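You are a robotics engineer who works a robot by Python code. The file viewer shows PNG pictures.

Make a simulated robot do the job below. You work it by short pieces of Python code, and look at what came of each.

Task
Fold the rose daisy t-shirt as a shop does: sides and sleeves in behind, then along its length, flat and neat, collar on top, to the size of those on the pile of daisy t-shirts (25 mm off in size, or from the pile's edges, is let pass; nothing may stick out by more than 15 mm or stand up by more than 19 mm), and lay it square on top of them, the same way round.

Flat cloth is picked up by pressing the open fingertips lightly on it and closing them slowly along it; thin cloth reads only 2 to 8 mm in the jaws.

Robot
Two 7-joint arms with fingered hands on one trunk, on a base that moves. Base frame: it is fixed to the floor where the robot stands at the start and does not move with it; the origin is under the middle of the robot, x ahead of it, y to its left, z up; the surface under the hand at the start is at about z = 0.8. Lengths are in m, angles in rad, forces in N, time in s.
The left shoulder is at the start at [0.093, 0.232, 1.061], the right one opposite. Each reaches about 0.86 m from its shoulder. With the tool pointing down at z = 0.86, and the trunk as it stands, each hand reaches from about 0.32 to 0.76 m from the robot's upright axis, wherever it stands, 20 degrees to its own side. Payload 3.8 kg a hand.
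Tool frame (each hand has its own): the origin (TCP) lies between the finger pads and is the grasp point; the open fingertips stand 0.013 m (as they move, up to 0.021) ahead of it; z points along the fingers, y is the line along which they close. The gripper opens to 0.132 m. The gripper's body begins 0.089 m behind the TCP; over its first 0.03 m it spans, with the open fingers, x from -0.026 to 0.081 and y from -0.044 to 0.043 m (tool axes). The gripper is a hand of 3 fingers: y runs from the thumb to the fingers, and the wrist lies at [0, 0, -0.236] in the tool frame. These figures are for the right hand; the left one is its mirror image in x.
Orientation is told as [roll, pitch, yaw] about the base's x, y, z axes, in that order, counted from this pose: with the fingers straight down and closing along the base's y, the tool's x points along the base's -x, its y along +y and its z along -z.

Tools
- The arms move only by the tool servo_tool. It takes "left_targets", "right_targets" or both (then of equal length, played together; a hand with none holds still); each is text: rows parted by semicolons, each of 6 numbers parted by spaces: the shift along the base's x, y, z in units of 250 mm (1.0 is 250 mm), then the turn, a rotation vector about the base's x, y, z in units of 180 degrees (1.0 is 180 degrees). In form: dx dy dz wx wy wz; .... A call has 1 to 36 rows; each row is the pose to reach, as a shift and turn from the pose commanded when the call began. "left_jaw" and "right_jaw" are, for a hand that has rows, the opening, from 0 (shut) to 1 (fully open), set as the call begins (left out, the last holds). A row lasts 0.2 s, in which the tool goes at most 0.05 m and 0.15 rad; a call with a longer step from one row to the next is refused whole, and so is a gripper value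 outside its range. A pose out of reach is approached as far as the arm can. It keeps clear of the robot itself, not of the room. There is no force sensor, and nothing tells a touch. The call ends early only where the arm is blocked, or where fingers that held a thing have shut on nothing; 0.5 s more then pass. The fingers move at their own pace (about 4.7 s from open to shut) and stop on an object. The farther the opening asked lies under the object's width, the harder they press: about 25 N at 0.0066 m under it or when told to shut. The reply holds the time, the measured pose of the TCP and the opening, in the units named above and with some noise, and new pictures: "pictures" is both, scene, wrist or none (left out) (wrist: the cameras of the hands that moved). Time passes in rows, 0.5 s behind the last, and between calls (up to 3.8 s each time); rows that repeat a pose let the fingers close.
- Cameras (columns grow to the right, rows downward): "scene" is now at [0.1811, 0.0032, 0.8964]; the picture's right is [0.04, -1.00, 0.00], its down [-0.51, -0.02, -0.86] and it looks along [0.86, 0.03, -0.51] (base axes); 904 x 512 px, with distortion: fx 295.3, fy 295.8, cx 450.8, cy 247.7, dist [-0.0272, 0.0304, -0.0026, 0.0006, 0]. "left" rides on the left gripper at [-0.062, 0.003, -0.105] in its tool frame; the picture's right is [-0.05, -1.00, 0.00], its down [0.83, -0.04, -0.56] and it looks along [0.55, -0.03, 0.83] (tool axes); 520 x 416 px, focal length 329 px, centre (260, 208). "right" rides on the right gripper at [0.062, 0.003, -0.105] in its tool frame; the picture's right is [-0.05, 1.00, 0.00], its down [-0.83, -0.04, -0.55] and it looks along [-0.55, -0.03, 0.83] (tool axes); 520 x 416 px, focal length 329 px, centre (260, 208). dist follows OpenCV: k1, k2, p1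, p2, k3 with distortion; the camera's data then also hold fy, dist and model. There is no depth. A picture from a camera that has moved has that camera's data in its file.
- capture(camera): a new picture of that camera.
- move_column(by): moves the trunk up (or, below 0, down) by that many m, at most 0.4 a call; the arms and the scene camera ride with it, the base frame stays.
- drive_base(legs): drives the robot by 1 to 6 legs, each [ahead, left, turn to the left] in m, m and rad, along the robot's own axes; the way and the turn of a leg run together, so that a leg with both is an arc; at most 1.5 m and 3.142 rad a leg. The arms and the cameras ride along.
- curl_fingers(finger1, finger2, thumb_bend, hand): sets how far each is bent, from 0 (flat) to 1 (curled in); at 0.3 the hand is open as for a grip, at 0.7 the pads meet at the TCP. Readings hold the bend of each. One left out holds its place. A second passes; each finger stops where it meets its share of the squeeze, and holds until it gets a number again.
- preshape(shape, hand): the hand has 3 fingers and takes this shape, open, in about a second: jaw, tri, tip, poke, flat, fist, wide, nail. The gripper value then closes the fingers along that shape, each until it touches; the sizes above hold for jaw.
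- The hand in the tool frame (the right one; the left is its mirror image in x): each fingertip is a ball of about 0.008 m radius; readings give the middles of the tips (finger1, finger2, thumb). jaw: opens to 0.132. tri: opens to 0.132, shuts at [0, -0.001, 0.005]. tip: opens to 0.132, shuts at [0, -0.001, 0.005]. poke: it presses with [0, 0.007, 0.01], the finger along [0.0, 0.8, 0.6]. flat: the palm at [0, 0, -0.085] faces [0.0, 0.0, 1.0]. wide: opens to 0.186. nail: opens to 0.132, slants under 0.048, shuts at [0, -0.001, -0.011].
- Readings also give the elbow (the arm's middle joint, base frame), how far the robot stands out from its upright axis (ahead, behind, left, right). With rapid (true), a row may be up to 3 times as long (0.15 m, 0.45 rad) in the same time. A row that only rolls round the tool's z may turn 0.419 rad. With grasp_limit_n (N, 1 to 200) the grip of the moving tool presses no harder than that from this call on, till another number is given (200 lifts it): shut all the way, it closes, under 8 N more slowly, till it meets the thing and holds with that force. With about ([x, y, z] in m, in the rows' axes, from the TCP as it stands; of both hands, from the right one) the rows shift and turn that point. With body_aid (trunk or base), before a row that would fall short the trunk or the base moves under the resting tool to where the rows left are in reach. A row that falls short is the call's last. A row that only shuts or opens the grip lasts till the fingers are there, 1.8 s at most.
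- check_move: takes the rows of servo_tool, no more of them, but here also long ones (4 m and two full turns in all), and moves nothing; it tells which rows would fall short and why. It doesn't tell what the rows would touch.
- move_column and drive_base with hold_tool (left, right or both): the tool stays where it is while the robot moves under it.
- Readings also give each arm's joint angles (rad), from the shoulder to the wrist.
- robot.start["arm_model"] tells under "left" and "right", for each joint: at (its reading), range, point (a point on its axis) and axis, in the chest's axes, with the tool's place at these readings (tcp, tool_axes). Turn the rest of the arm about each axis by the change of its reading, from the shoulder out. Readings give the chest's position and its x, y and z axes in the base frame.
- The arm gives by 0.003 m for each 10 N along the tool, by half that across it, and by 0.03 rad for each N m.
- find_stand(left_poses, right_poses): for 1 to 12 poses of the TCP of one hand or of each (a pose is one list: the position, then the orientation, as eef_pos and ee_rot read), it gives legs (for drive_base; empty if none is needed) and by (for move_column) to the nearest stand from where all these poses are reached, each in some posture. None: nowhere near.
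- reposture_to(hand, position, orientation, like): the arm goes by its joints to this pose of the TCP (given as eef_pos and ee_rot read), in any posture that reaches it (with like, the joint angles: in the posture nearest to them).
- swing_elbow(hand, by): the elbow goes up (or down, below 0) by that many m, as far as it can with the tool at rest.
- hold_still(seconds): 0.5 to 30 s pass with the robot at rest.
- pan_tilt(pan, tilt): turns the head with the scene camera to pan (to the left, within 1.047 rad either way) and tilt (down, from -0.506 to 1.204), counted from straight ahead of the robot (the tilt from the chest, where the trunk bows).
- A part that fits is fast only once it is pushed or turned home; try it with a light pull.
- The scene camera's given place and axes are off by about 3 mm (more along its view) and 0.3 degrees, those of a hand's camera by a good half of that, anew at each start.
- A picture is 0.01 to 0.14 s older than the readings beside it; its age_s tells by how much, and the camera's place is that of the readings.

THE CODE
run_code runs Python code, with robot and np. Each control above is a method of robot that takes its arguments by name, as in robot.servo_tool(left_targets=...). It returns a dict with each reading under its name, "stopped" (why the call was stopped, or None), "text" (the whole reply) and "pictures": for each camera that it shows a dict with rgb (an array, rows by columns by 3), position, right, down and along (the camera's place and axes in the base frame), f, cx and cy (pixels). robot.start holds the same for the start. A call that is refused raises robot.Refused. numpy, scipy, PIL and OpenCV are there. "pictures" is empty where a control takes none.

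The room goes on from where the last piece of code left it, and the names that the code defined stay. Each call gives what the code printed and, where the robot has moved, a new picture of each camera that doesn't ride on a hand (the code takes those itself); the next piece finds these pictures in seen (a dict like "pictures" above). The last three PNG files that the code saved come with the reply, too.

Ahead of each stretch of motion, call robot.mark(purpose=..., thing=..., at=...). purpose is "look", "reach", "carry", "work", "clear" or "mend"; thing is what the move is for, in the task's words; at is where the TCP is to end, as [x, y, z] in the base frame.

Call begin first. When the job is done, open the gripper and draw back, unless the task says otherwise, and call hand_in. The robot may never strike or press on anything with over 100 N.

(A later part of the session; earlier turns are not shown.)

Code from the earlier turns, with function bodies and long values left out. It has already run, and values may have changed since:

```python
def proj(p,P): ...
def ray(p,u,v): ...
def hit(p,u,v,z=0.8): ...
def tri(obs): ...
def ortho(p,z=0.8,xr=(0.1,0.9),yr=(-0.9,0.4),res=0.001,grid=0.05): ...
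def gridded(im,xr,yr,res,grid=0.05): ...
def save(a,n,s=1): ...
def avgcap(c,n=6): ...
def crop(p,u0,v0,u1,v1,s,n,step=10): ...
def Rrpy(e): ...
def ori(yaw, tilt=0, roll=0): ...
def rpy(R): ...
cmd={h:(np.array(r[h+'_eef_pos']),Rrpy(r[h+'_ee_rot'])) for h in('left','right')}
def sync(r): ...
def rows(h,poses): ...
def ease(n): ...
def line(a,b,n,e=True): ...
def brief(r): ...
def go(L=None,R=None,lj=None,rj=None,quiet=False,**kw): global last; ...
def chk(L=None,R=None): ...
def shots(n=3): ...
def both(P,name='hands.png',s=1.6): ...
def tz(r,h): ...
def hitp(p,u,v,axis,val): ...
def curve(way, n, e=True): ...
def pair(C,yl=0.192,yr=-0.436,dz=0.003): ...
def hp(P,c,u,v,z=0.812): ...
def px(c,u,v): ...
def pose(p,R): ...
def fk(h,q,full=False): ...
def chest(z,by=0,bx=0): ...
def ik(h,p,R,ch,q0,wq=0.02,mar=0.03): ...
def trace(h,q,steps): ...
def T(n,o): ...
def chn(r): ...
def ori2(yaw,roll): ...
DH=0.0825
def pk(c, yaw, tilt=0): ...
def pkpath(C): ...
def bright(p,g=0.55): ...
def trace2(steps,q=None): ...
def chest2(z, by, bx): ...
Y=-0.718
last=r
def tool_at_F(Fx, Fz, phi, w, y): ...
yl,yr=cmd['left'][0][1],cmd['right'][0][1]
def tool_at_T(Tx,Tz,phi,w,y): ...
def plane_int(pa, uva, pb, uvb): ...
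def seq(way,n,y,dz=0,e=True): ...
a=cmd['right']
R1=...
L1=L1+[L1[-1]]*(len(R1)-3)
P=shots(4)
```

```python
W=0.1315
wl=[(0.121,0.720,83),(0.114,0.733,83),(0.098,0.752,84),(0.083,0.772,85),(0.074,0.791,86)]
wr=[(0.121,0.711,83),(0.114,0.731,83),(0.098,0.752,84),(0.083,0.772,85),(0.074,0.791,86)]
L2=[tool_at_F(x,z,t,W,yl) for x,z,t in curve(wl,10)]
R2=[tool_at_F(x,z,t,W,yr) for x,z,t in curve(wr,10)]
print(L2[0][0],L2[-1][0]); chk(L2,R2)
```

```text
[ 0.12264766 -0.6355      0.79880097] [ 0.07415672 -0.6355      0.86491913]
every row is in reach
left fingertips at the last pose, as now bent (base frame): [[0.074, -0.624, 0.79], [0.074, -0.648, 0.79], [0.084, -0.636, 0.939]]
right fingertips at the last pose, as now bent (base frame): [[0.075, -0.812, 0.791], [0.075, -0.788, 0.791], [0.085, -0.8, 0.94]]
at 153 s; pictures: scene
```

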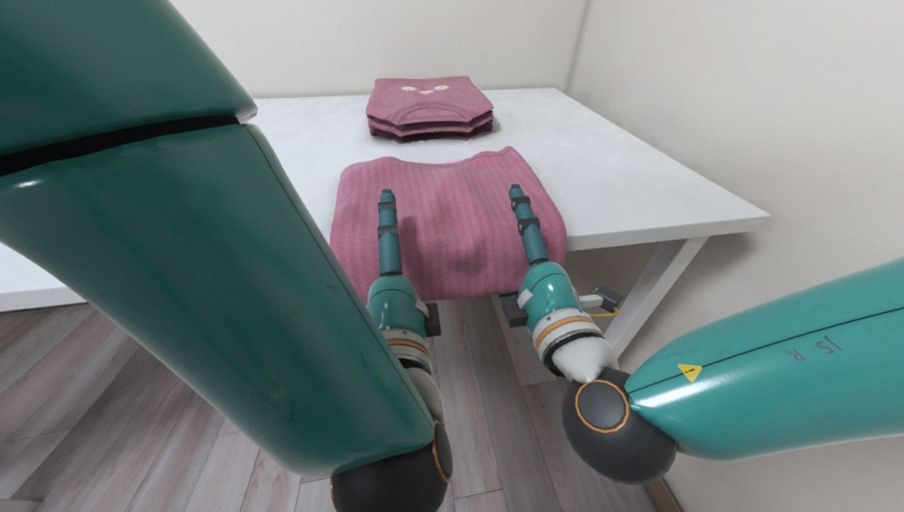

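```python
wl=[(0.121,0.720,83),(0.116,0.727,83),(0.099,0.741,84),(0.082,0.763,85),(0.074,0.791,86)]
wr=[(0.121,0.711,83),(0.117,0.725,83),(0.099,0.741,84),(0.082,0.763,85),(0.074,0.791,86)]
L2=[tool_at_F(x,z,t,W,yl) for x,z,t in curve(wl,11)]
R2=[tool_at_F(x,z,t,W,yr) for x,z,t in curve(wr,11)]
robot.mark(purpose="mend",thing="rose daisy t-shirt",at=list(R2[-1][0]))
r=go(L2,R2)
P=shots(4); both(P); save(P['scene']['rgb'],'scene.png',1.8)
```

```text
t 156.0 stopped None chest [-0.3816, -0.6553, 1.1826] base [-0.3675, -0.6564, 0.001]
left pos [0.0739, -0.6362, 0.8641] err mm [-0.3 -0.7 -0.8] rot err [-0.002 -0.002 -0.002] w 0.1315 bend [0.3, 0.3, 0.3]
    tips [[-0.0126, 0.0741, 0.0049], [0.0118, 0.0743, 0.0054], [0.0005, -0.0744, 0.0042]] q [1.716, -0.056, -2.433, 1.834, -2.766, 1.988, 2.876] elbow [-0.0479, -0.5509, 1.1429]
right pos [0.0751, -0.7991, 0.8657] err mm [0.9 1.4 0.8] rot err [-0.     0.005  0.003] w 0.1313 bend [0.3, 0.3, 0.27]
    tips [[0.0131, 0.0742, 0.0047], [-0.0123, 0.074, 0.0046], [0.0003, -0.0748, 0.0055]] q [0.922, 0.771, -1.751, 2.073, -0.777, -1.709, -1.176] elbow [-0.1289, -1.0669, 1.0149]
at 156 s; pictures: scene, hands.png, scene.png
```

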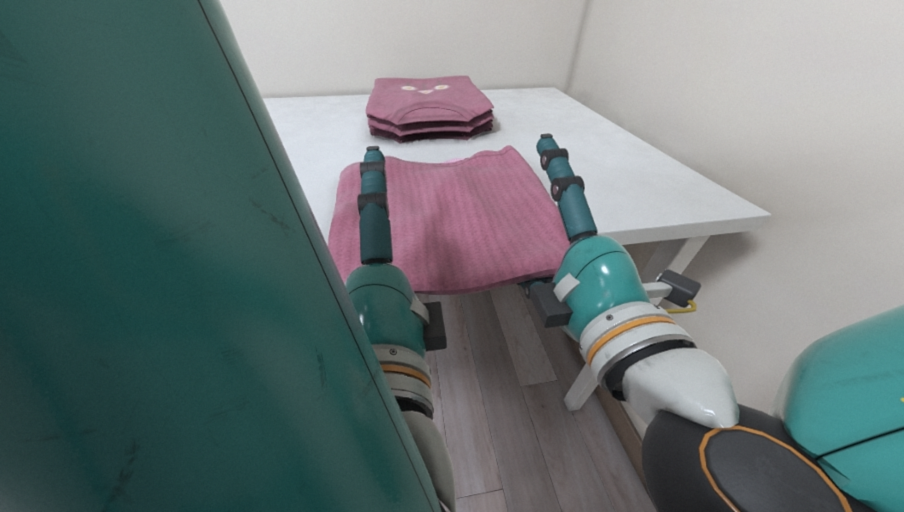

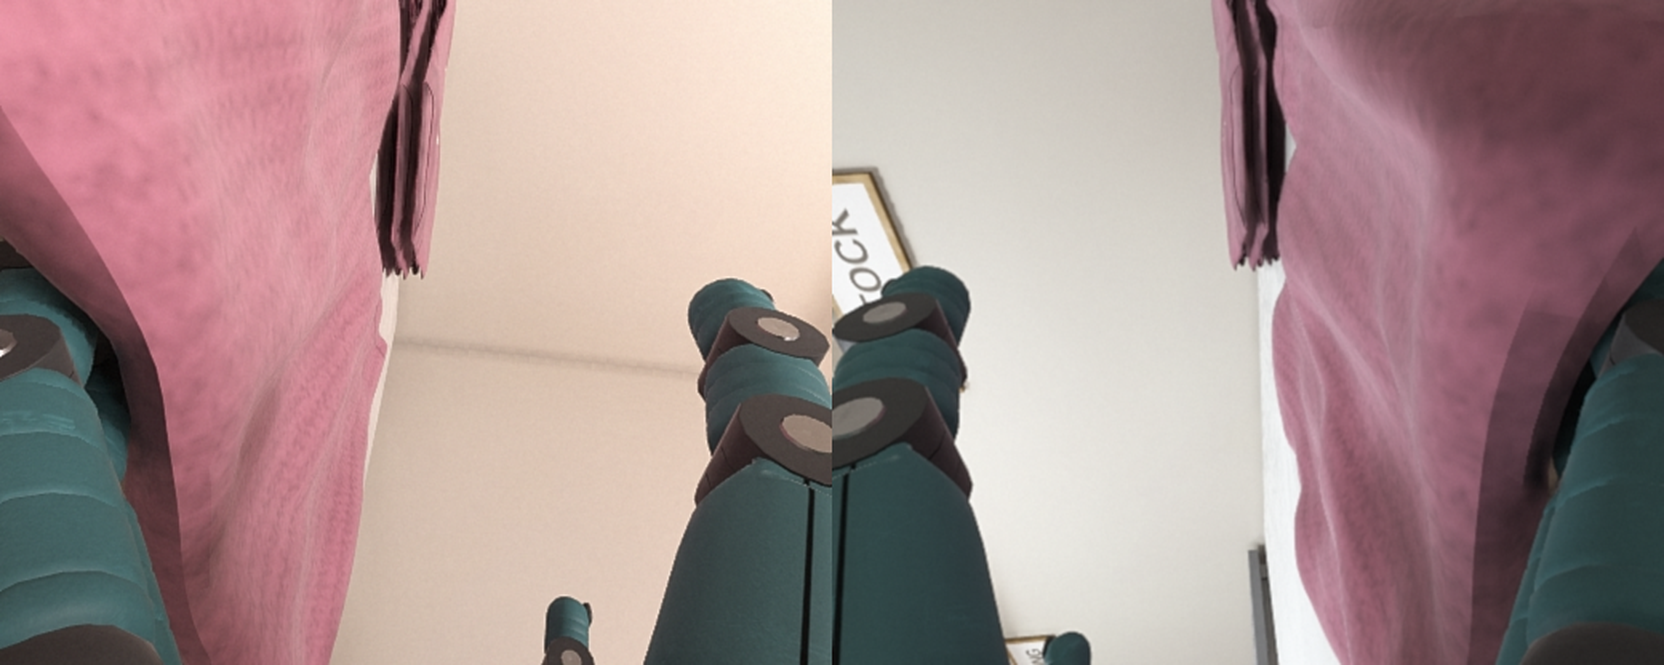

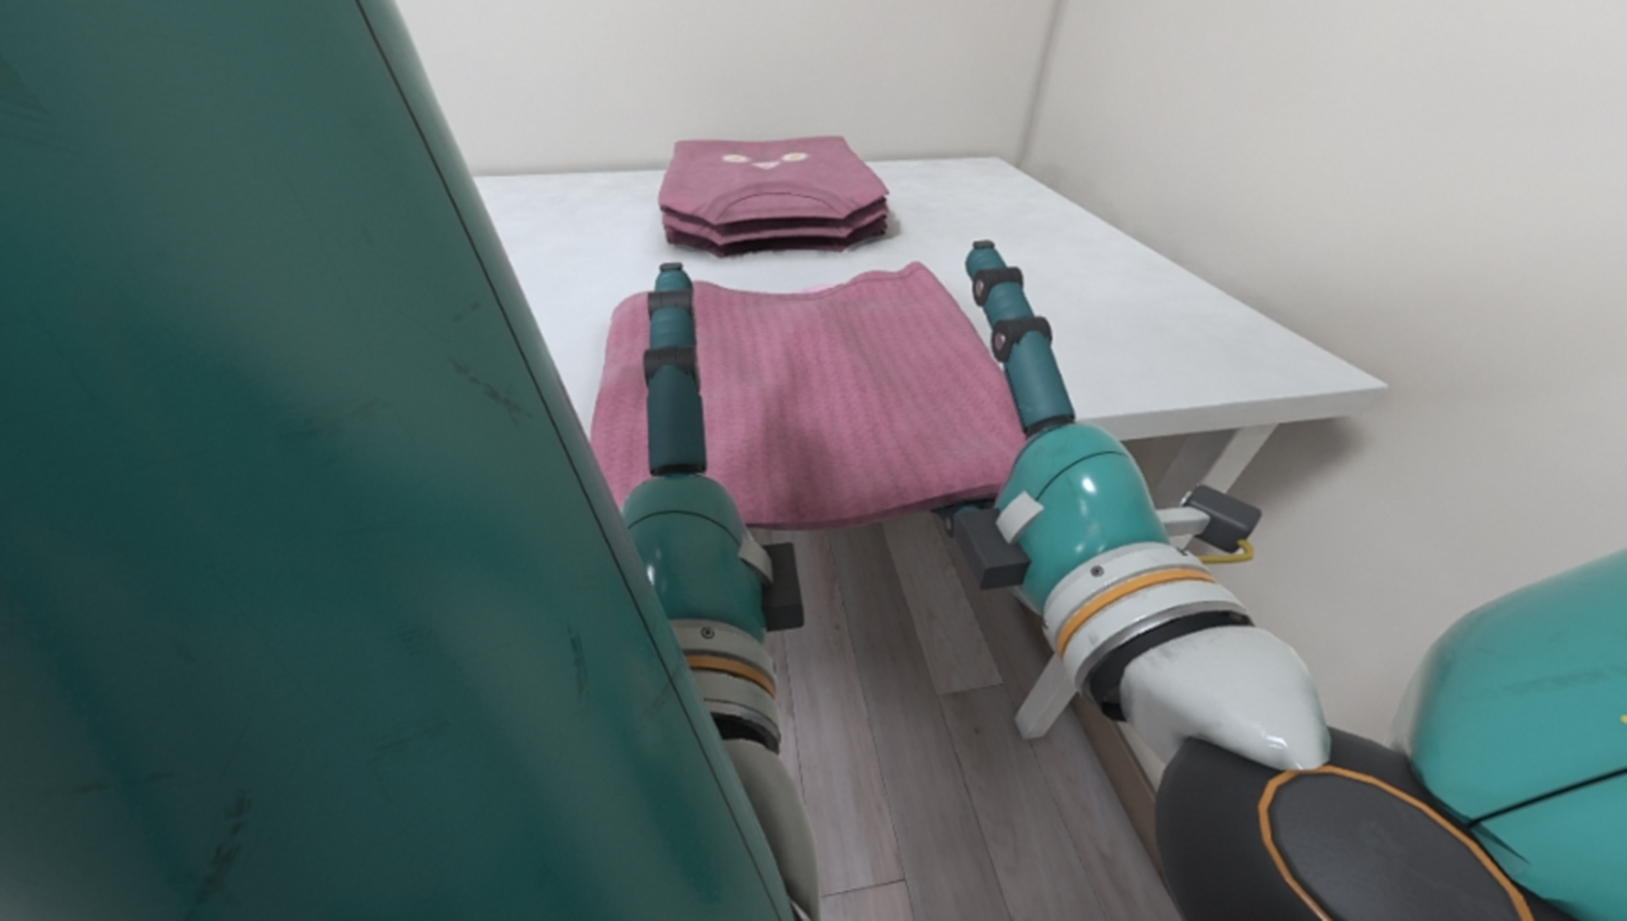

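```python
for u,v in [(752,526),(800,527),(850,520),(900,507),(950,497),(995,488)]:
    print([hit(P['scene'],u/1.8,v/1.8,z).round(3) for z in(0.80,0.815,0.83)])
# project candidate lines into hand cams
import cv2
def proj(p,X):
    X=np.array(X,float)-np.array(p['position']); c=np.array([X@np.array(p['right']),X@np.array(p['down']),X@np.array(p['along'])])
    return p['cx']+p['f']*c[0]/c[2],p['cy']+p['f']*c[1]/c[2]
ims=[]
for c,y0 in(('left',yl),('right',yr)):
    im=cv2.resize(P[c]['rgb'].astype(np.uint8),None,fx=1.6,fy=1.6)
    for x,col in((0.02,(255,0,0)),(0.04,(0,255,0)),(0.06,(0,0,255))):
        for z in(0.815,):
            for y in np.arange(y0-0.12,y0+0.121,0.01):
                X=np.array([x,y,z])
                if (X-P[c]['position'])@np.array(P[c]['along'])<0.01: continue
                u,v=proj(P[c],X); cv2.circle(im,(int(u*1.6),int(v*1.6)),5 if abs(y-y0)<1e-3 else 2,col,-1)
    ims.append(im)
save(np.hstack(ims),'hands.png',1)
```

```text
[array([ 0.041, -0.665,  0.8  ]), array([ 0.028, -0.665,  0.815]), array([ 0.015, -0.665,  0.83 ])]
[array([ 0.035, -0.694,  0.8  ]), array([ 0.023, -0.692,  0.815]), array([ 0.01 , -0.691,  0.83 ])]
[array([ 0.036, -0.725,  0.8  ]), array([ 0.024, -0.722,  0.815]), array([ 0.011, -0.718,  0.83 ])]
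[array([ 0.042, -0.758,  0.8  ]), array([ 0.029, -0.753,  0.815]), array([ 0.016, -0.748,  0.83 ])]
[array([ 0.045, -0.793,  0.8  ]), array([ 0.032, -0.785,  0.815]), array([ 0.019, -0.778,  0.83 ])]
[array([ 0.048, -0.825,  0.8  ]), array([ 0.035, -0.815,  0.815]), array([ 0.022, -0.806,  0.83 ])]
at 156 s; pictures: hands.png
```

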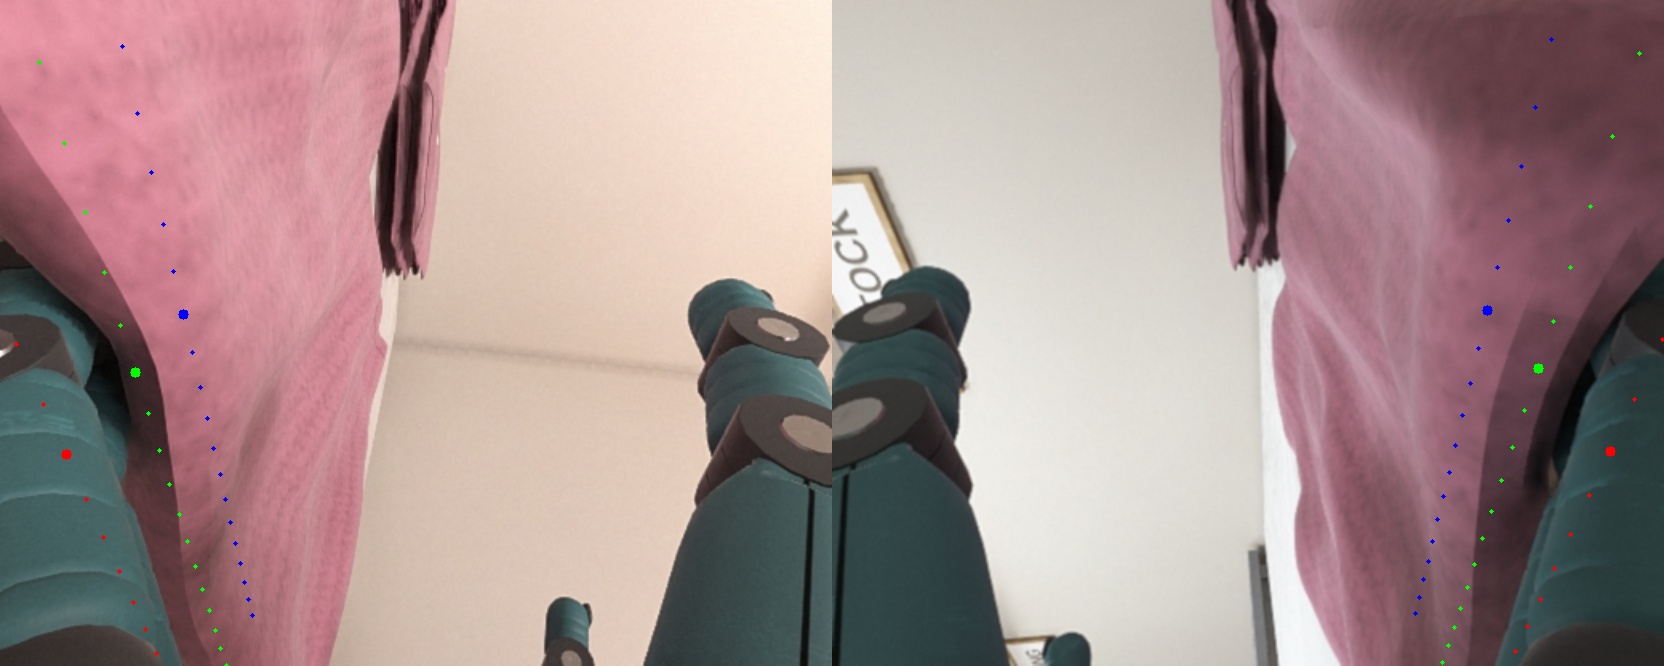

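```python
ws=[max(0.1315-0.028*0.2*(i+1),0.026) for i in range(23)]
ts=np.interp(np.arange(1,24),[0,18],[86,88])
L3=[tool_at_F(0.074,0.791,t,w,yl) for w,t in zip(ws,ts)]
R3=[tool_at_F(0.074,0.791,t,w,yr) for w,t in zip(ws,ts)]
print(L3[-1][0]); chk(L3,R3)
print(robot.start['arm_model']['left'])
```

```text
[ 0.06973594 -0.6355      0.8121617 ]
every row is in reach
left fingertips at the last pose, as now bent (base frame): [[0.072, -0.624, 0.738], [0.072, -0.648, 0.738], [0.077, -0.636, 0.887]]
right fingertips at the last pose, as now bent (base frame): [[0.073, -0.812, 0.738], [0.073, -0.788, 0.738], [0.078, -0.8, 0.887]]
{'at': [2.49949, 0.96552, -1.22609, 1.93749, -0.99013, 1.71339, 0.03718], 'range': [[-1.15192, 2.96706], [-0.40143, 2.56563], [-2.56563, 2.56563], [0.03491, 2.51327], [-2.86234, 2.86234], [-2.00713, 2.00713], [-3.00197, 3.00197]], 'point': [[0.02, 0.1739, 0.0], [0.0322, 0.2321, 0.0351], [0.0778, 0.2711, 0.1109], [0.1864, 0.3355, 0.3003], [0.191, 0.2428, 0.3369], [0.1715, 0.0426, 0.3592], [0.1983, 0.0426, 0.3112]], 'axis': [[0.0, -0.9553, -0.2955], [-0.8008, -0.177, 0.5722], [-0.4711, -0.4037, -0.7843], [0.8787, -0.1368, -0.4574], [0.0966, 0.9892, -0.1102], [0.8729, -0.031, 0.4869], [-0.4871, 0.0012, 0.8734]], 'slides': [False, False, False, False, False, False, False], 'tcp': [0.2866, 0.0423, 0.1528], 'tool_axes': [[-0.8733, -0.0062, -0.4871], [-0.0048, 1.0, -0.0041], [0.4871, -0.0012, -0.8734]]}
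at 156 s; pictures: scene
```

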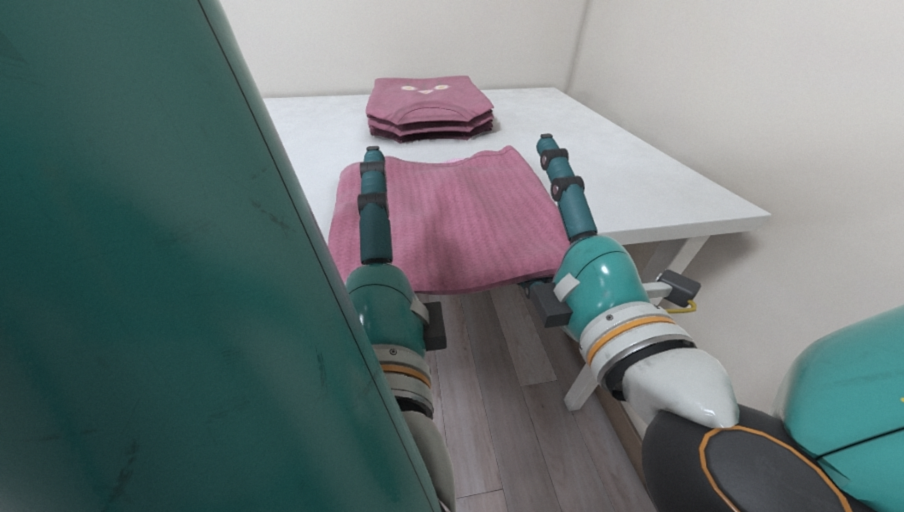

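```python
robot.mark(purpose="mend",thing="rose daisy t-shirt",at=list(R3[-1][0]))
r=go(L3,R3,lj=0.0,rj=0.0)
P=shots(4); both(P); save(P['scene']['rgb'],'scene.png',1.8)
```

```text
t 161.2 stopped None chest [-0.3816, -0.6553, 1.1826] base [-0.3675, -0.6564, 0.001]
left pos [0.0696, -0.6367, 0.8118] err mm [-0.1 -1.2 -0.4] rot err [-0.003  0.005 -0.004] w 0.0024 bend [0.69, 0.7, 0.67]
    tips [[-0.0118, 0.0073, 0.0063], [0.0122, 0.0082, 0.0063], [-0.0002, -0.0163, 0.0048]] q [1.555, -0.126, -2.522, 1.641, -2.813, 1.974, 2.883] elbow [-0.0639, -0.5532, 1.0899]
right pos [0.0705, -0.7993, 0.8128] err mm [0.8 1.2 0.6] rot err [0.002 0.002 0.   ] w 0.0 bend [0.69, 0.7, 0.69]
    tips [[0.0117, 0.0077, 0.007], [-0.0118, 0.0064, 0.0067], [0.0004, -0.0154, 0.0058]] q [0.836, 0.688, -1.78, 1.868, -0.878, -1.682, -1.07] elbow [-0.1448, -1.0501, 0.9829]
at 162 s; pictures: scene, hands.png, scene.png
```

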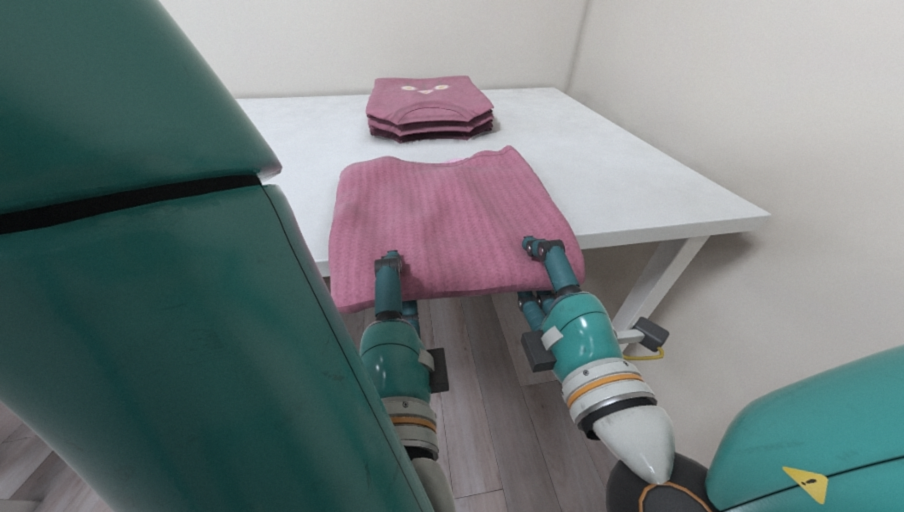

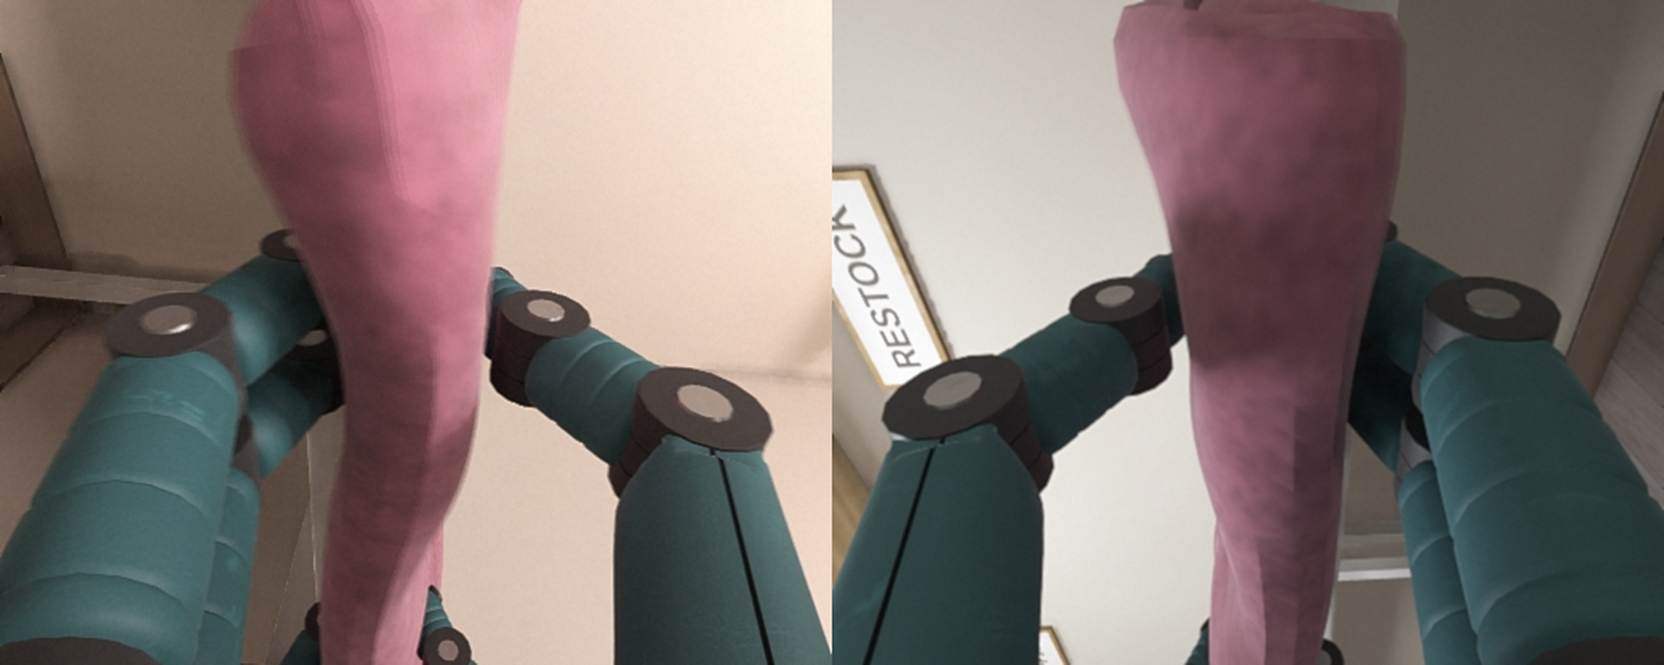

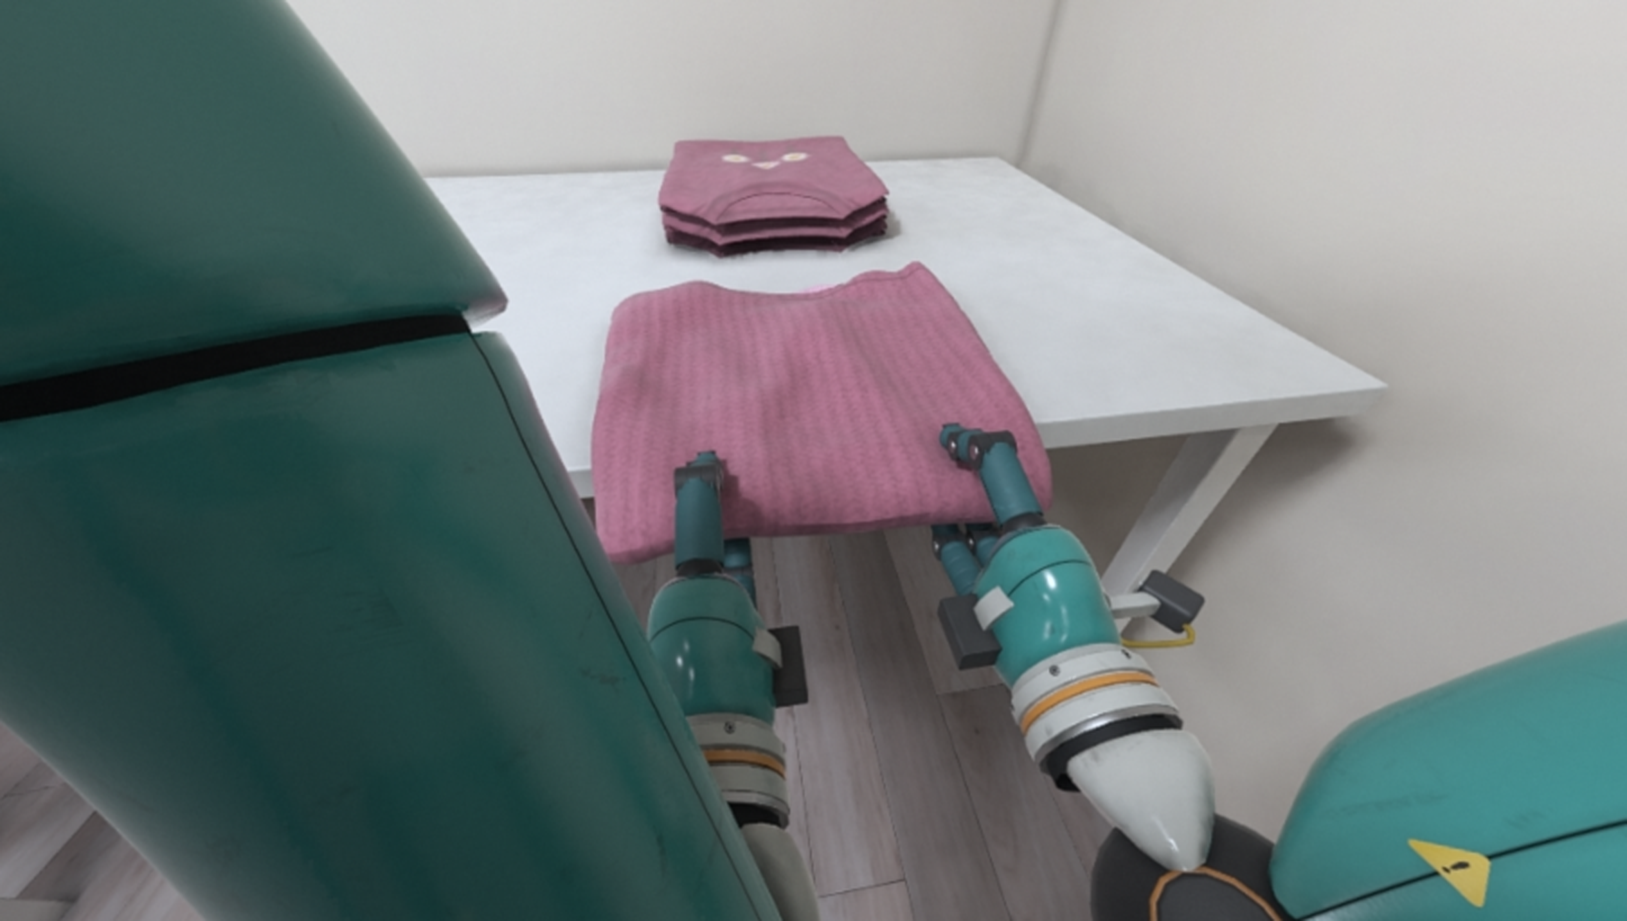

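```python
S=P['scene']
for nm,u,v,z in [('fold L',612,560,0.812),('fold L2',670,552,0.812),('fold mid',800,532,0.812),('fold',900,523,0.812),('fold R',1045,510,0.812),
  ('left edge',597,520,0.82),('left edge',592,450,0.815),('left edge',600,380,0.815),('left edge',612,312,0.815),('far L',635,294,0.815),('far',697,282,0.815),('far',780,294,0.81),('far',860,275,0.82),('far R',917,263,0.825),
  ('right edge',965,315,0.815),('right edge',1005,375,0.815),('right edge',1040,430,0.815),('right edge',1052,480,0.815)]:
    print(nm,hit(S,u/1.8,v/1.8,z).round(3))
crop(S,320,125,600,215,5,'c1.png',20)
save(ortho.__doc__ and S['rgb'] or S['rgb'],'scene.png',1) if False else None
```

```text
fold L [ 0.018 -0.588  0.812]
fold L2 [ 0.019 -0.619  0.812]
fold mid [ 0.022 -0.692  0.812]
fold [ 0.019 -0.751  0.812]
fold R [ 0.016 -0.839  0.812]
left edge [ 0.041 -0.578  0.82 ]
left edge [ 0.109 -0.564  0.815]
left edge [ 0.194 -0.558  0.815]
left edge [ 0.309 -0.553  0.815]
far L [ 0.344 -0.571  0.815]
far [ 0.363 -0.632  0.815]
far [ 0.332 -0.715  0.81 ]
far [ 0.342 -0.799  0.82 ]
far R [ 0.352 -0.863  0.825]
right edge [ 0.252 -0.879  0.815]
right edge [ 0.152 -0.874  0.815]
right edge [ 0.083 -0.869  0.815]
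right edge [ 0.036 -0.853  0.815]
at 162 s; pictures: c1.png
```

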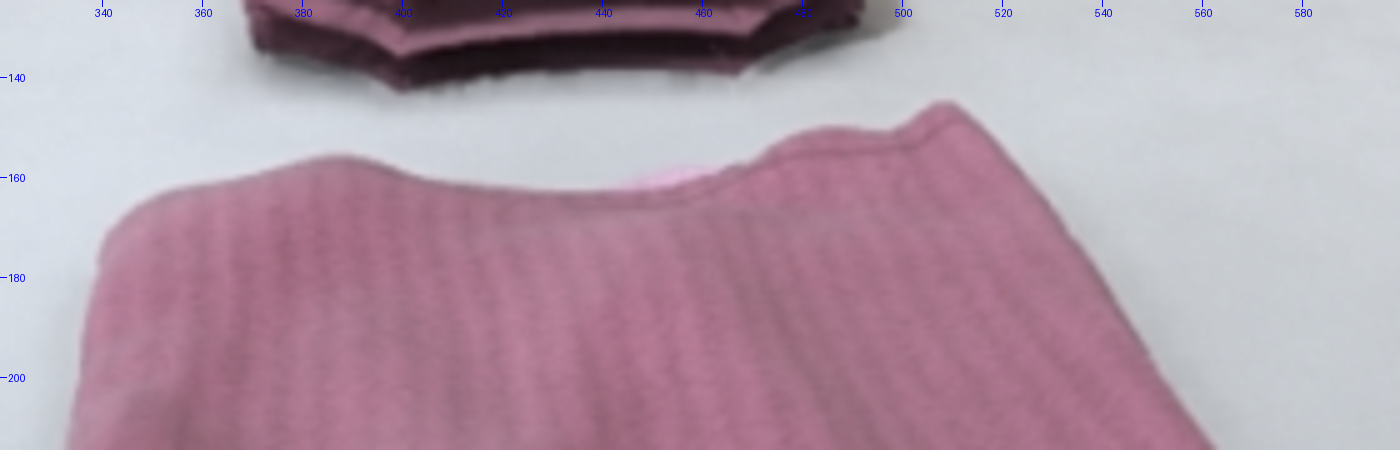

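```python
def proj(p,X):
    X=np.array(X,float)-np.array(p['position'])
    a=X@np.array(p['right']); b=X@np.array(p['down']); c=X@np.array(p['along'])
    x=a/c; y=b/c
    d=p.get('dist')
    if d is not None:
        k1,k2,p1,p2,k3=d; r2=x*x+y*y; k=1+k1*r2+k2*r2*r2+k3*r2**3
        x,y=x*k+2*p1*x*y+p2*(r2+2*x*x), y*k+p1*(r2+2*y*y)+2*p2*x*y
    return np.stack([p['cx']+p['f']*x,p['cy']+p.get('fy',p['f'])*y],-1)
print([k for k in S if k!='rgb'], proj(S,hit(S,100,100,0.8)))
print(last['text'])
def seq2(way,n,e=True):
    # way rows: x,z,tilt,yc
    C=curve(way,n,e)
    return [((x,yc+DH,z),ori(90,t)) for x,z,t,yc in C],[((x,yc-DH,z),ori(90,t)) for x,z,t,yc in C]
for tend in (5,15,25):
    way=[(0.0697,0.8122,88,Y),(0.078,0.86,76,Y),(0.088,0.94,54,Y-0.003),(0.078,1.04,28+tend*0.4,Y-0.008),(0.045,1.135,tend,-0.73)]
    L4,R4=seq2(way,18); print(tend); chk(L4,R4)
```

```text
['position', 'right', 'down', 'along', 'f', 'cx', 'cy', 'fy', 'dist', 'model', 'age_s'] [ 99.99095224 100.01858386]
time_s: 161.2
left_eef_pos: [0.0696, -0.6367, 0.8118]
left_ee_rot: [-1.531, 0.003, 1.567]
left_width: 0.0024
left_shape: jaw
left_bend: [0.69, 0.7, 0.67]
left_fingertips: [[-0.0118, 0.0073, 0.0063], [0.0122, 0.0082, 0.0063], [-0.0002, -0.0163, 0.0048]]
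left_joint angles: [1.555, -0.126, -2.522, 1.641, -2.813, 1.974, 2.883]
left_elbow: [-0.0639, -0.5532, 1.0899]
right_eef_pos: [0.0705, -0.7993, 0.8128]
right_ee_rot: [-1.534, -0.002, 1.571]
right_width: 0.0
right_shape: jaw
right_bend: [0.69, 0.7, 0.69]
right_fingertips: [[0.0117, 0.0077, 0.007], [-0.0118, 0.0064, 0.0067], [0.0004, -0.0154, 0.0058]]
right_joint angles: [0.836, 0.688, -1.78, 1.868, -0.878, -1.682, -1.07]
right_elbow: [-0.1448, -1.0501, 0.9829]
left joints allow a turn about the tool's z of: [5.934, -0.175]
right joints allow a turn about the tool's z of: [4.363, -2.269]
trunk travel left (down, up): [-0.481, 0.0]
robot x, y, heading: [-0.3675, -0.6564, 0.001]
stands out: [0.45, 0.28, 0.32, 0.47]
chest position: [-0.3816, -0.6553, 1.1826]
chest axes: [[0.992, -0.0026, -0.1259], [0.0026, 1.0, 0.0], [0.1259, -0.0003, 0.992]]
head pan, tilt: [-0.152, 0.721]
5
every row is in reach
left fingertips at the last pose, as now bent (base frame): [[0.041, -0.636, 1.128], [0.041, -0.66, 1.128], [0.061, -0.648, 1.131]]
right fingertips at the last pose, as now bent (base frame): [[0.04, -0.824, 1.129], [0.041, -0.8, 1.129], [0.06, -0.812, 1.132]]
15
every row is in reach
left fingertips at the last pose, as now bent (base frame): [[0.042, -0.636, 1.127], [0.042, -0.66, 1.127], [0.061, -0.648, 1.134]]
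right fingertips at the last pose, as now bent (base frame): [[0.041, -0.824, 1.128], [0.042, -0.8, 1.128], [0.06, -0.812, 1.134]]
25
every row is in reach
left fingertips at the last pose, as now bent (base frame): [[0.043, -0.636, 1.127], [0.043, -0.66, 1.127], [0.061, -0.648, 1.136]]
right fingertips at the last pose, as now bent (base frame): [[0.043, -0.824, 1.127], [0.044, -0.8, 1.128], [0.06, -0.812, 1.137]]
at 166 s; pictures: scene
```

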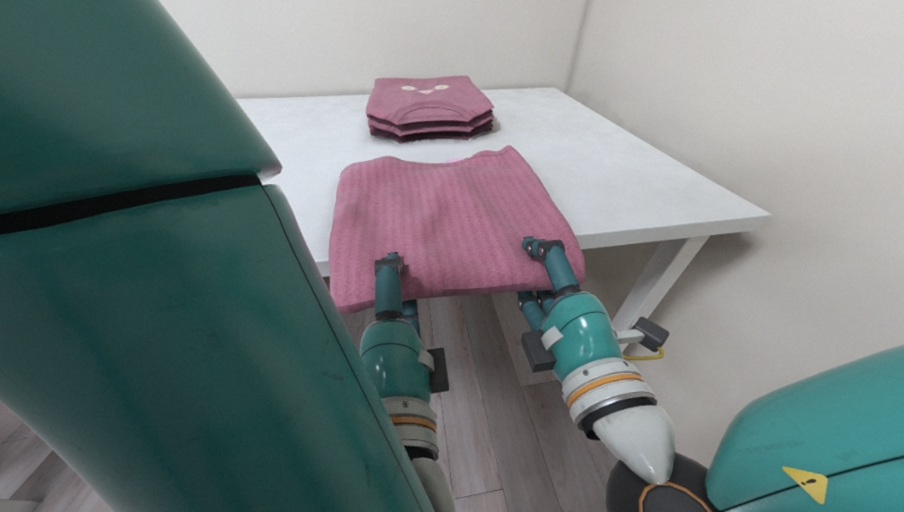

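```python
rr=robot.capture(camera='left'); print({k:rr[k] for k in rr if 'width' in k or 'fingertips' in k or 'bend' in k})
way=[(0.0697,0.8122,88,Y),(0.078,0.86,76,Y),(0.088,0.94,54,Y-0.003),(0.078,1.04,34,Y-0.008),(0.045,1.135,20,-0.73)]
L4,R4=seq2(way,18)
robot.mark(purpose="carry",thing="rose daisy t-shirt",at=list(R4[-1][0]))
r=go(L4,R4)
P=shots(4); both(P); save(P['scene']['rgb'],'scene.png',1.8)
```

```text
{}
t 173.6 stopped None chest [-0.3821, -0.6552, 1.183] base [-0.3674, -0.6564, 0.001]
left pos [0.0451, -0.6483, 1.134] err mm [ 0.1 -0.8 -1. ] rot err [-0.     0.004  0.   ] w 0.0002 bend [0.7, 0.71, 0.67]
    tips [[-0.0114, 0.0068, 0.0062], [0.0117, 0.0049, 0.006], [0.0001, -0.0134, 0.0048]] q [2.433, 0.782, -1.773, 1.904, -1.208, 1.183, 1.497] elbow [-0.116, -0.3719, 1.4372]
right pos [0.0452, -0.8112, 1.1349] err mm [ 0.2  1.3 -0.1] rot err [-0.     0.002  0.003] w 0.0 bend [0.7, 0.7, 0.68]
    tips [[0.0122, 0.0058, 0.006], [-0.0122, 0.0059, 0.0078], [-0.0004, -0.0128, 0.0044]] q [1.691, 1.143, -0.949, 2.133, 1.634, -1.731, -1.773] elbow [-0.1, -1.093, 1.281]
at 174 s; pictures: scene, hands.png, scene.png
```

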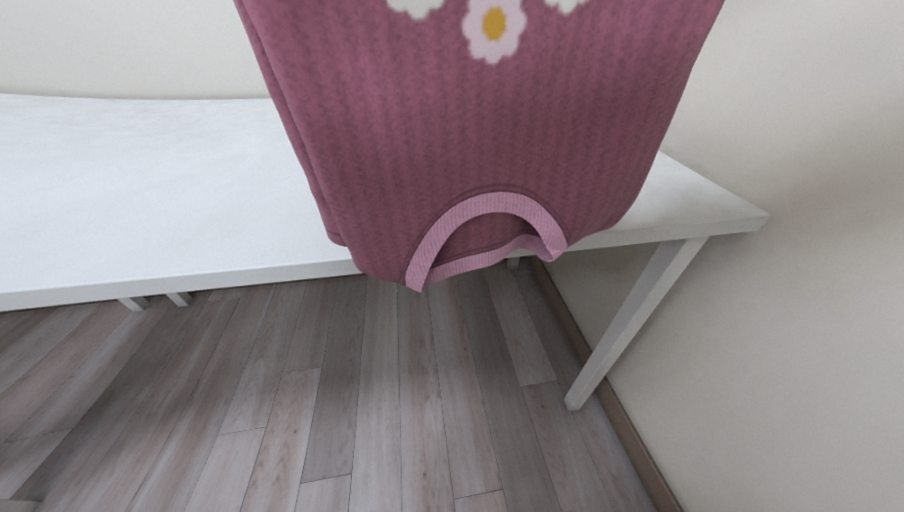

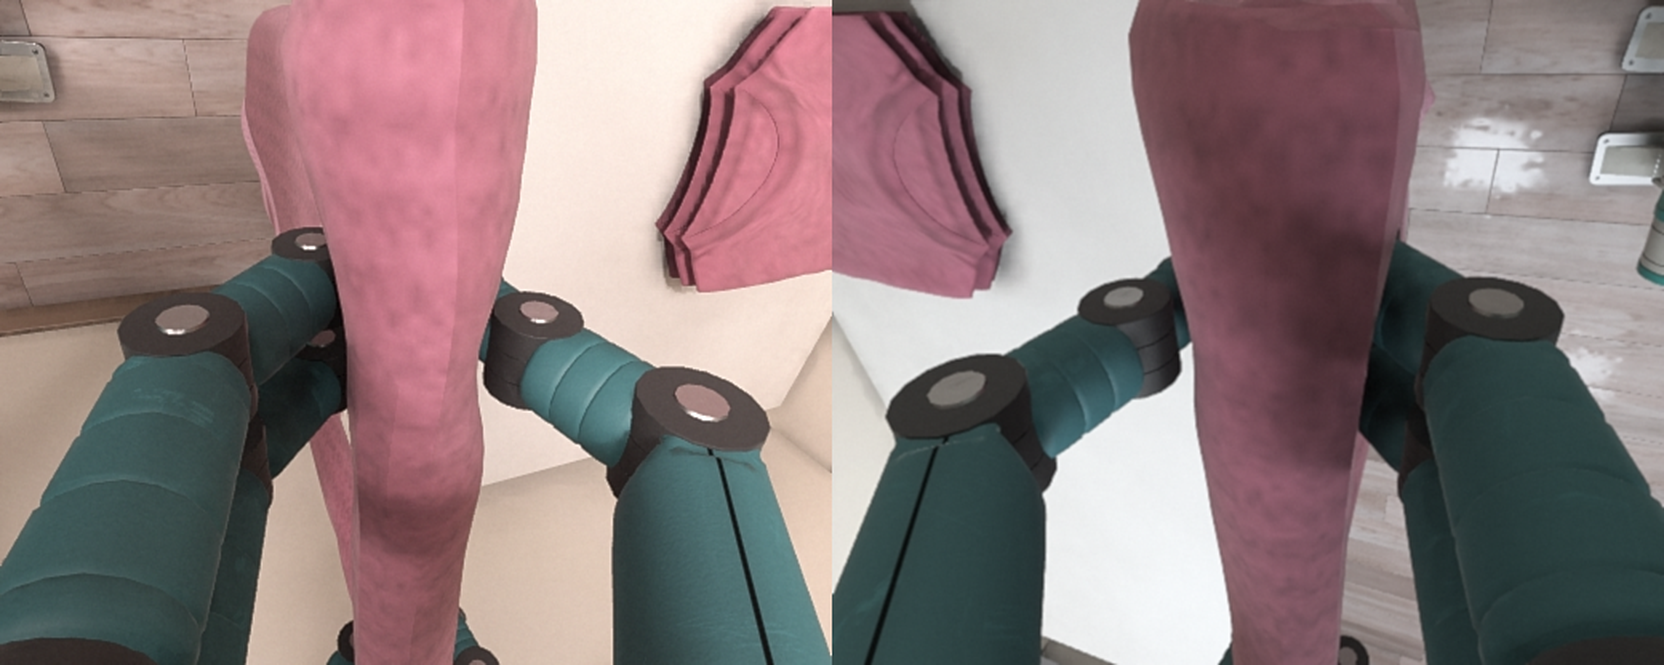

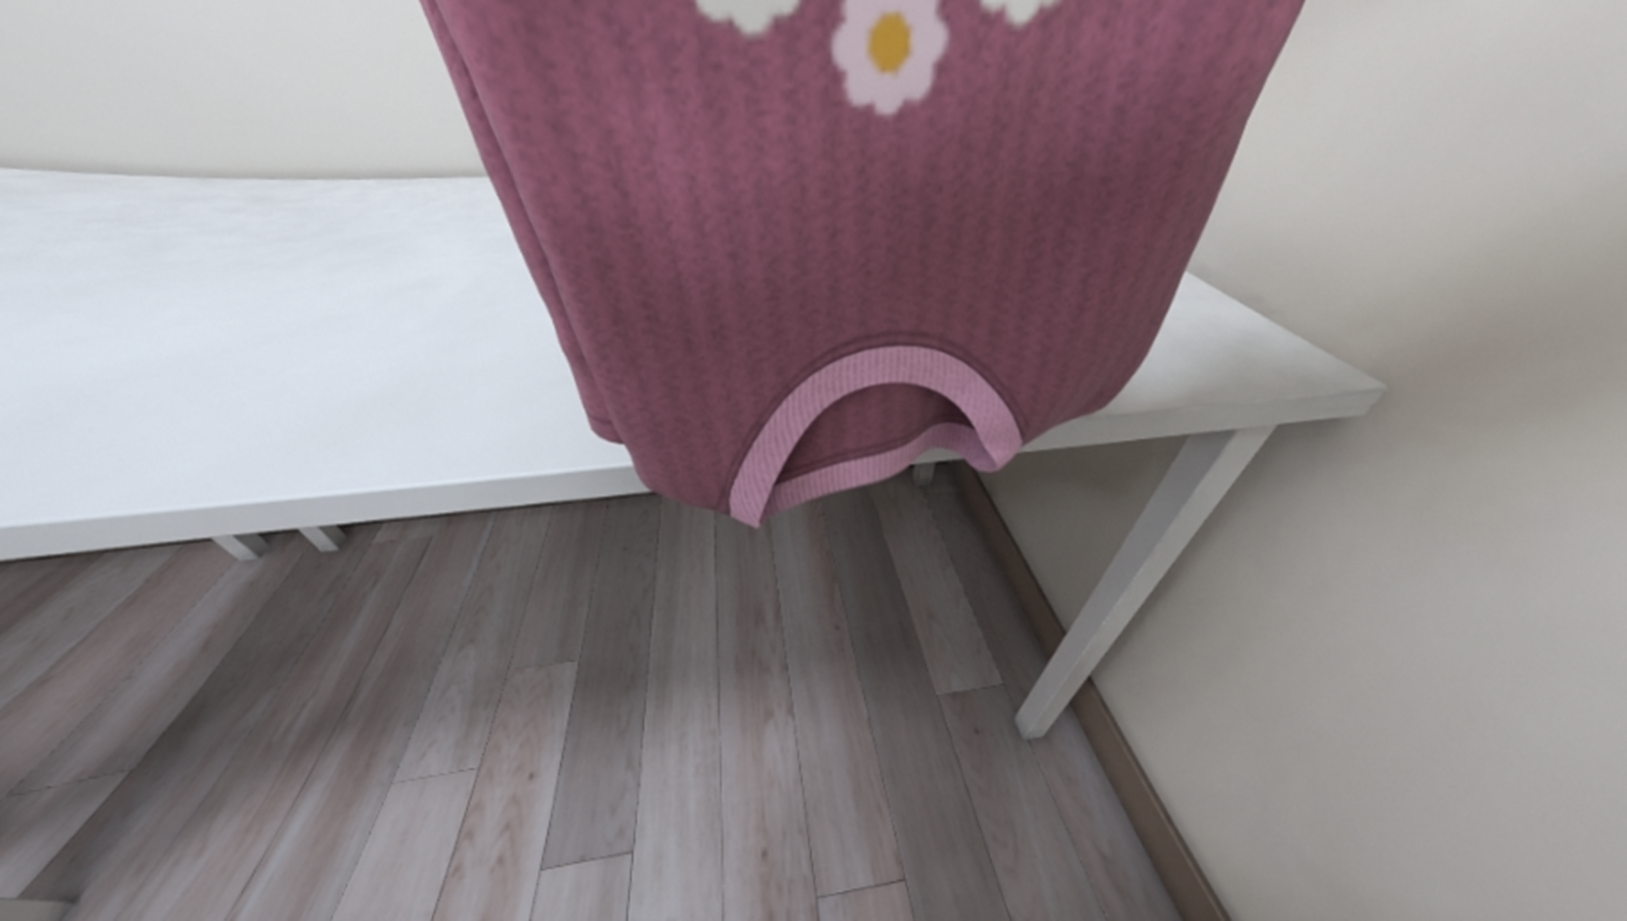

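```python
P=shots(4); S=P['scene']; save(S['rgb'],'scene.png',1.8)
for nm,u,v in [('collar L',755,526),('collar R',998,470),('shoulder L',640,480),('shoulder R',1105,407),('hem L',597,437),('neck low',890,346),('edge L top',440,0),('hem edge L top',420,0),('edge R top',1303,0),('edge R',1150,350),('edge L',595,400),('daisy',888,42)]:
    print(nm,[hitp(S,u/1.8,v/1.8,0,x).round(3) for x in(0.03,0.05,0.07)])
print(last['stands out'])
```

```text
collar L [array([ 0.03 , -0.667,  0.813]), array([ 0.05 , -0.667,  0.79 ]), array([ 0.07 , -0.667,  0.766])]
collar R [array([ 0.03 , -0.81 ,  0.837]), array([ 0.05 , -0.824,  0.816]), array([ 0.07 , -0.838,  0.795])]
shoulder L [array([ 0.03 , -0.611,  0.859]), array([ 0.05 , -0.606,  0.84 ]), array([ 0.07 , -0.6  ,  0.821])]
shoulder R [array([ 0.03 , -0.862,  0.876]), array([ 0.05 , -0.881,  0.859]), array([ 0.07 , -0.9  ,  0.842])]
hem L [array([ 0.03 , -0.598,  0.89 ]), array([ 0.05 , -0.591,  0.874]), array([ 0.07 , -0.584,  0.858])]
neck low [array([ 0.03 , -0.736,  0.926]), array([ 0.05 , -0.743,  0.913]), array([ 0.07 , -0.749,  0.901])]
edge L top [array([ 0.03 , -0.598,  1.045]), array([ 0.05 , -0.591,  1.044]), array([ 0.07 , -0.584,  1.044])]
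hem edge L top [array([ 0.03 , -0.593,  1.045]), array([ 0.05 , -0.585,  1.044]), array([ 0.07 , -0.578,  1.044])]
edge R top [array([ 0.03 , -0.863,  1.042]), array([ 0.05 , -0.882,  1.041]), array([ 0.07 , -0.901,  1.04 ])]
edge R [array([ 0.03 , -0.873,  0.911]), array([ 0.05 , -0.893,  0.897]), array([ 0.07 , -0.913,  0.883])]
edge L [array([ 0.03 , -0.602,  0.91 ]), array([ 0.05 , -0.596,  0.897]), array([ 0.07 , -0.589,  0.883])]
daisy [array([ 0.03 , -0.724,  1.036]), array([ 0.05 , -0.73 ,  1.034]), array([ 0.07 , -0.735,  1.033])]
[0.46, 0.28, 0.34, 0.5]
at 175 s; pictures: scene.png
```

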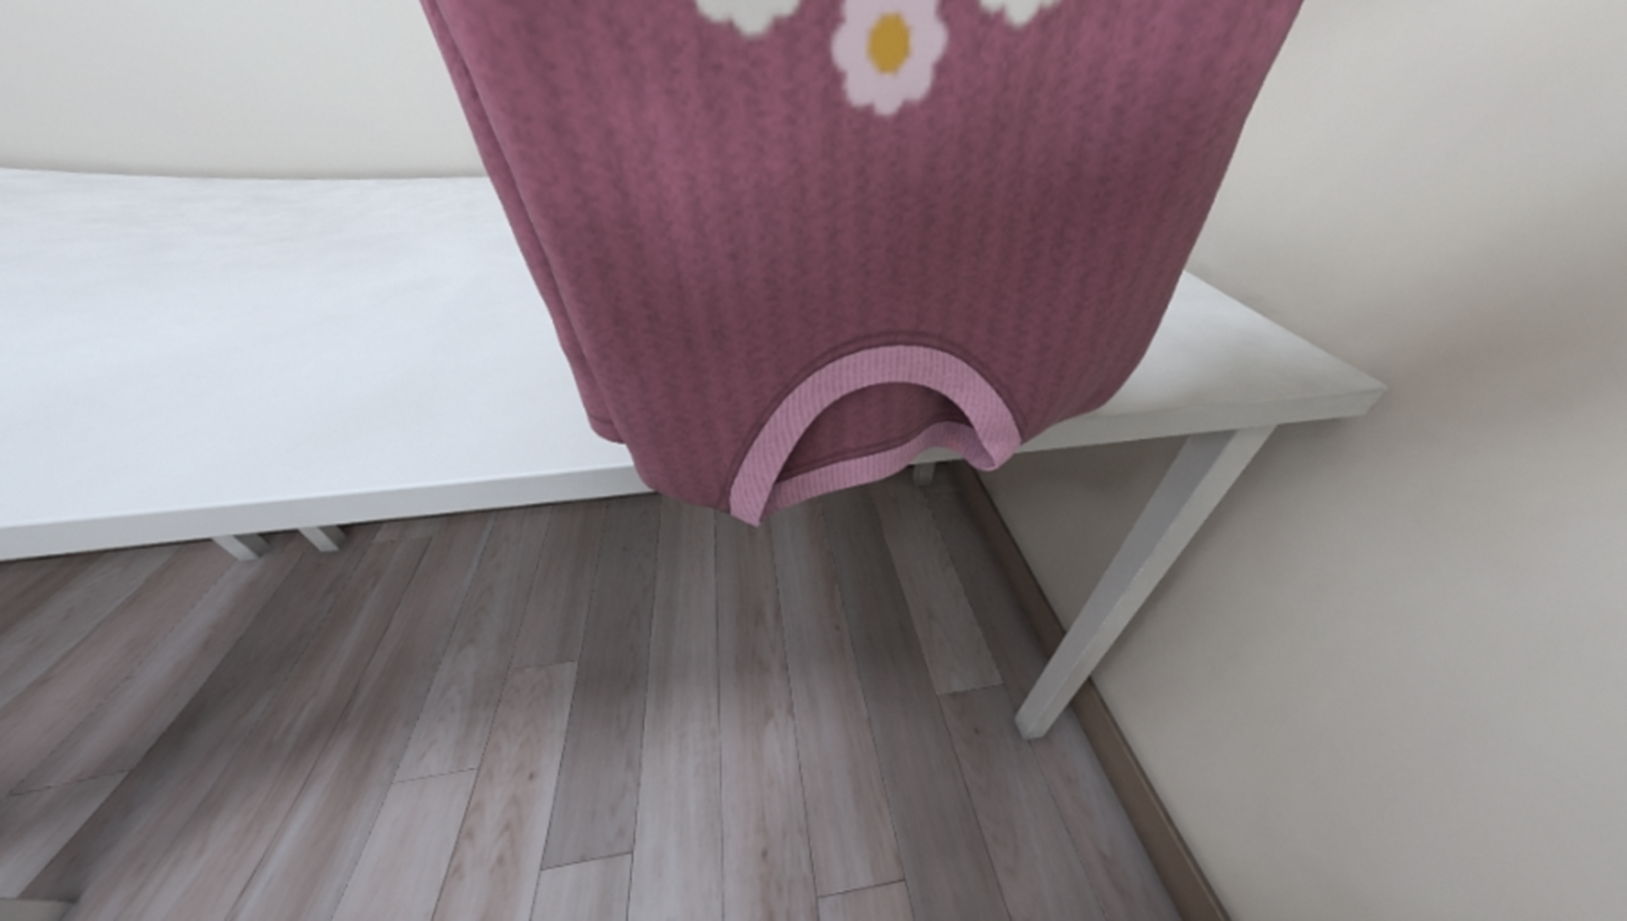

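```python
robot.mark(purpose="carry",thing="rose daisy t-shirt",at=[0.41,-0.8125,1.135])
r=robot.drive_base(legs=[[0.365,0,0]]); last=r
print(r['text'])
```

```text
time_s: 178.1
left_eef_pos: [0.4085, -0.649, 1.1344]
left_ee_rot: [-0.347, 0.0, 1.571]
left_width: 0.0002
left_shape: jaw
left_bend: [0.7, 0.71, 0.67]
left_fingertips: [[-0.0114, 0.0068, 0.0062], [0.0117, 0.0049, 0.006], [0.0001, -0.0134, 0.0048]]
left_joint angles: [2.433, 0.782, -1.773, 1.906, -1.21, 1.183, 1.497]
left_elbow: [0.2481, -0.3722, 1.4371]
right_eef_pos: [0.4092, -0.8123, 1.1356]
right_ee_rot: [-0.349, 0.0, 1.575]
right_width: 0.0
right_shape: jaw
right_bend: [0.7, 0.7, 0.68]
right_fingertips: [[0.0122, 0.0058, 0.006], [-0.0122, 0.0059, 0.0078], [-0.0004, -0.0128, 0.0044]]
right_joint angles: [1.691, 1.143, -0.949, 2.133, 1.634, -1.731, -1.773]
right_elbow: [0.264, -1.0941, 1.281]
trunk travel left (down, up): [-0.481, 0.0]
robot x, y, heading: [-0.0009, -0.6557, -0.001]
stands out: [0.46, 0.28, 0.34, 0.5]
chest position: [-0.0183, -0.6562, 1.1832]
chest axes: [[0.9925, -0.0026, -0.1219], [0.0026, 1.0, 0.0], [0.1219, -0.0003, 0.9925]]
head pan, tilt: [-0.152, 0.721]
at 178 s; pictures: scene
```

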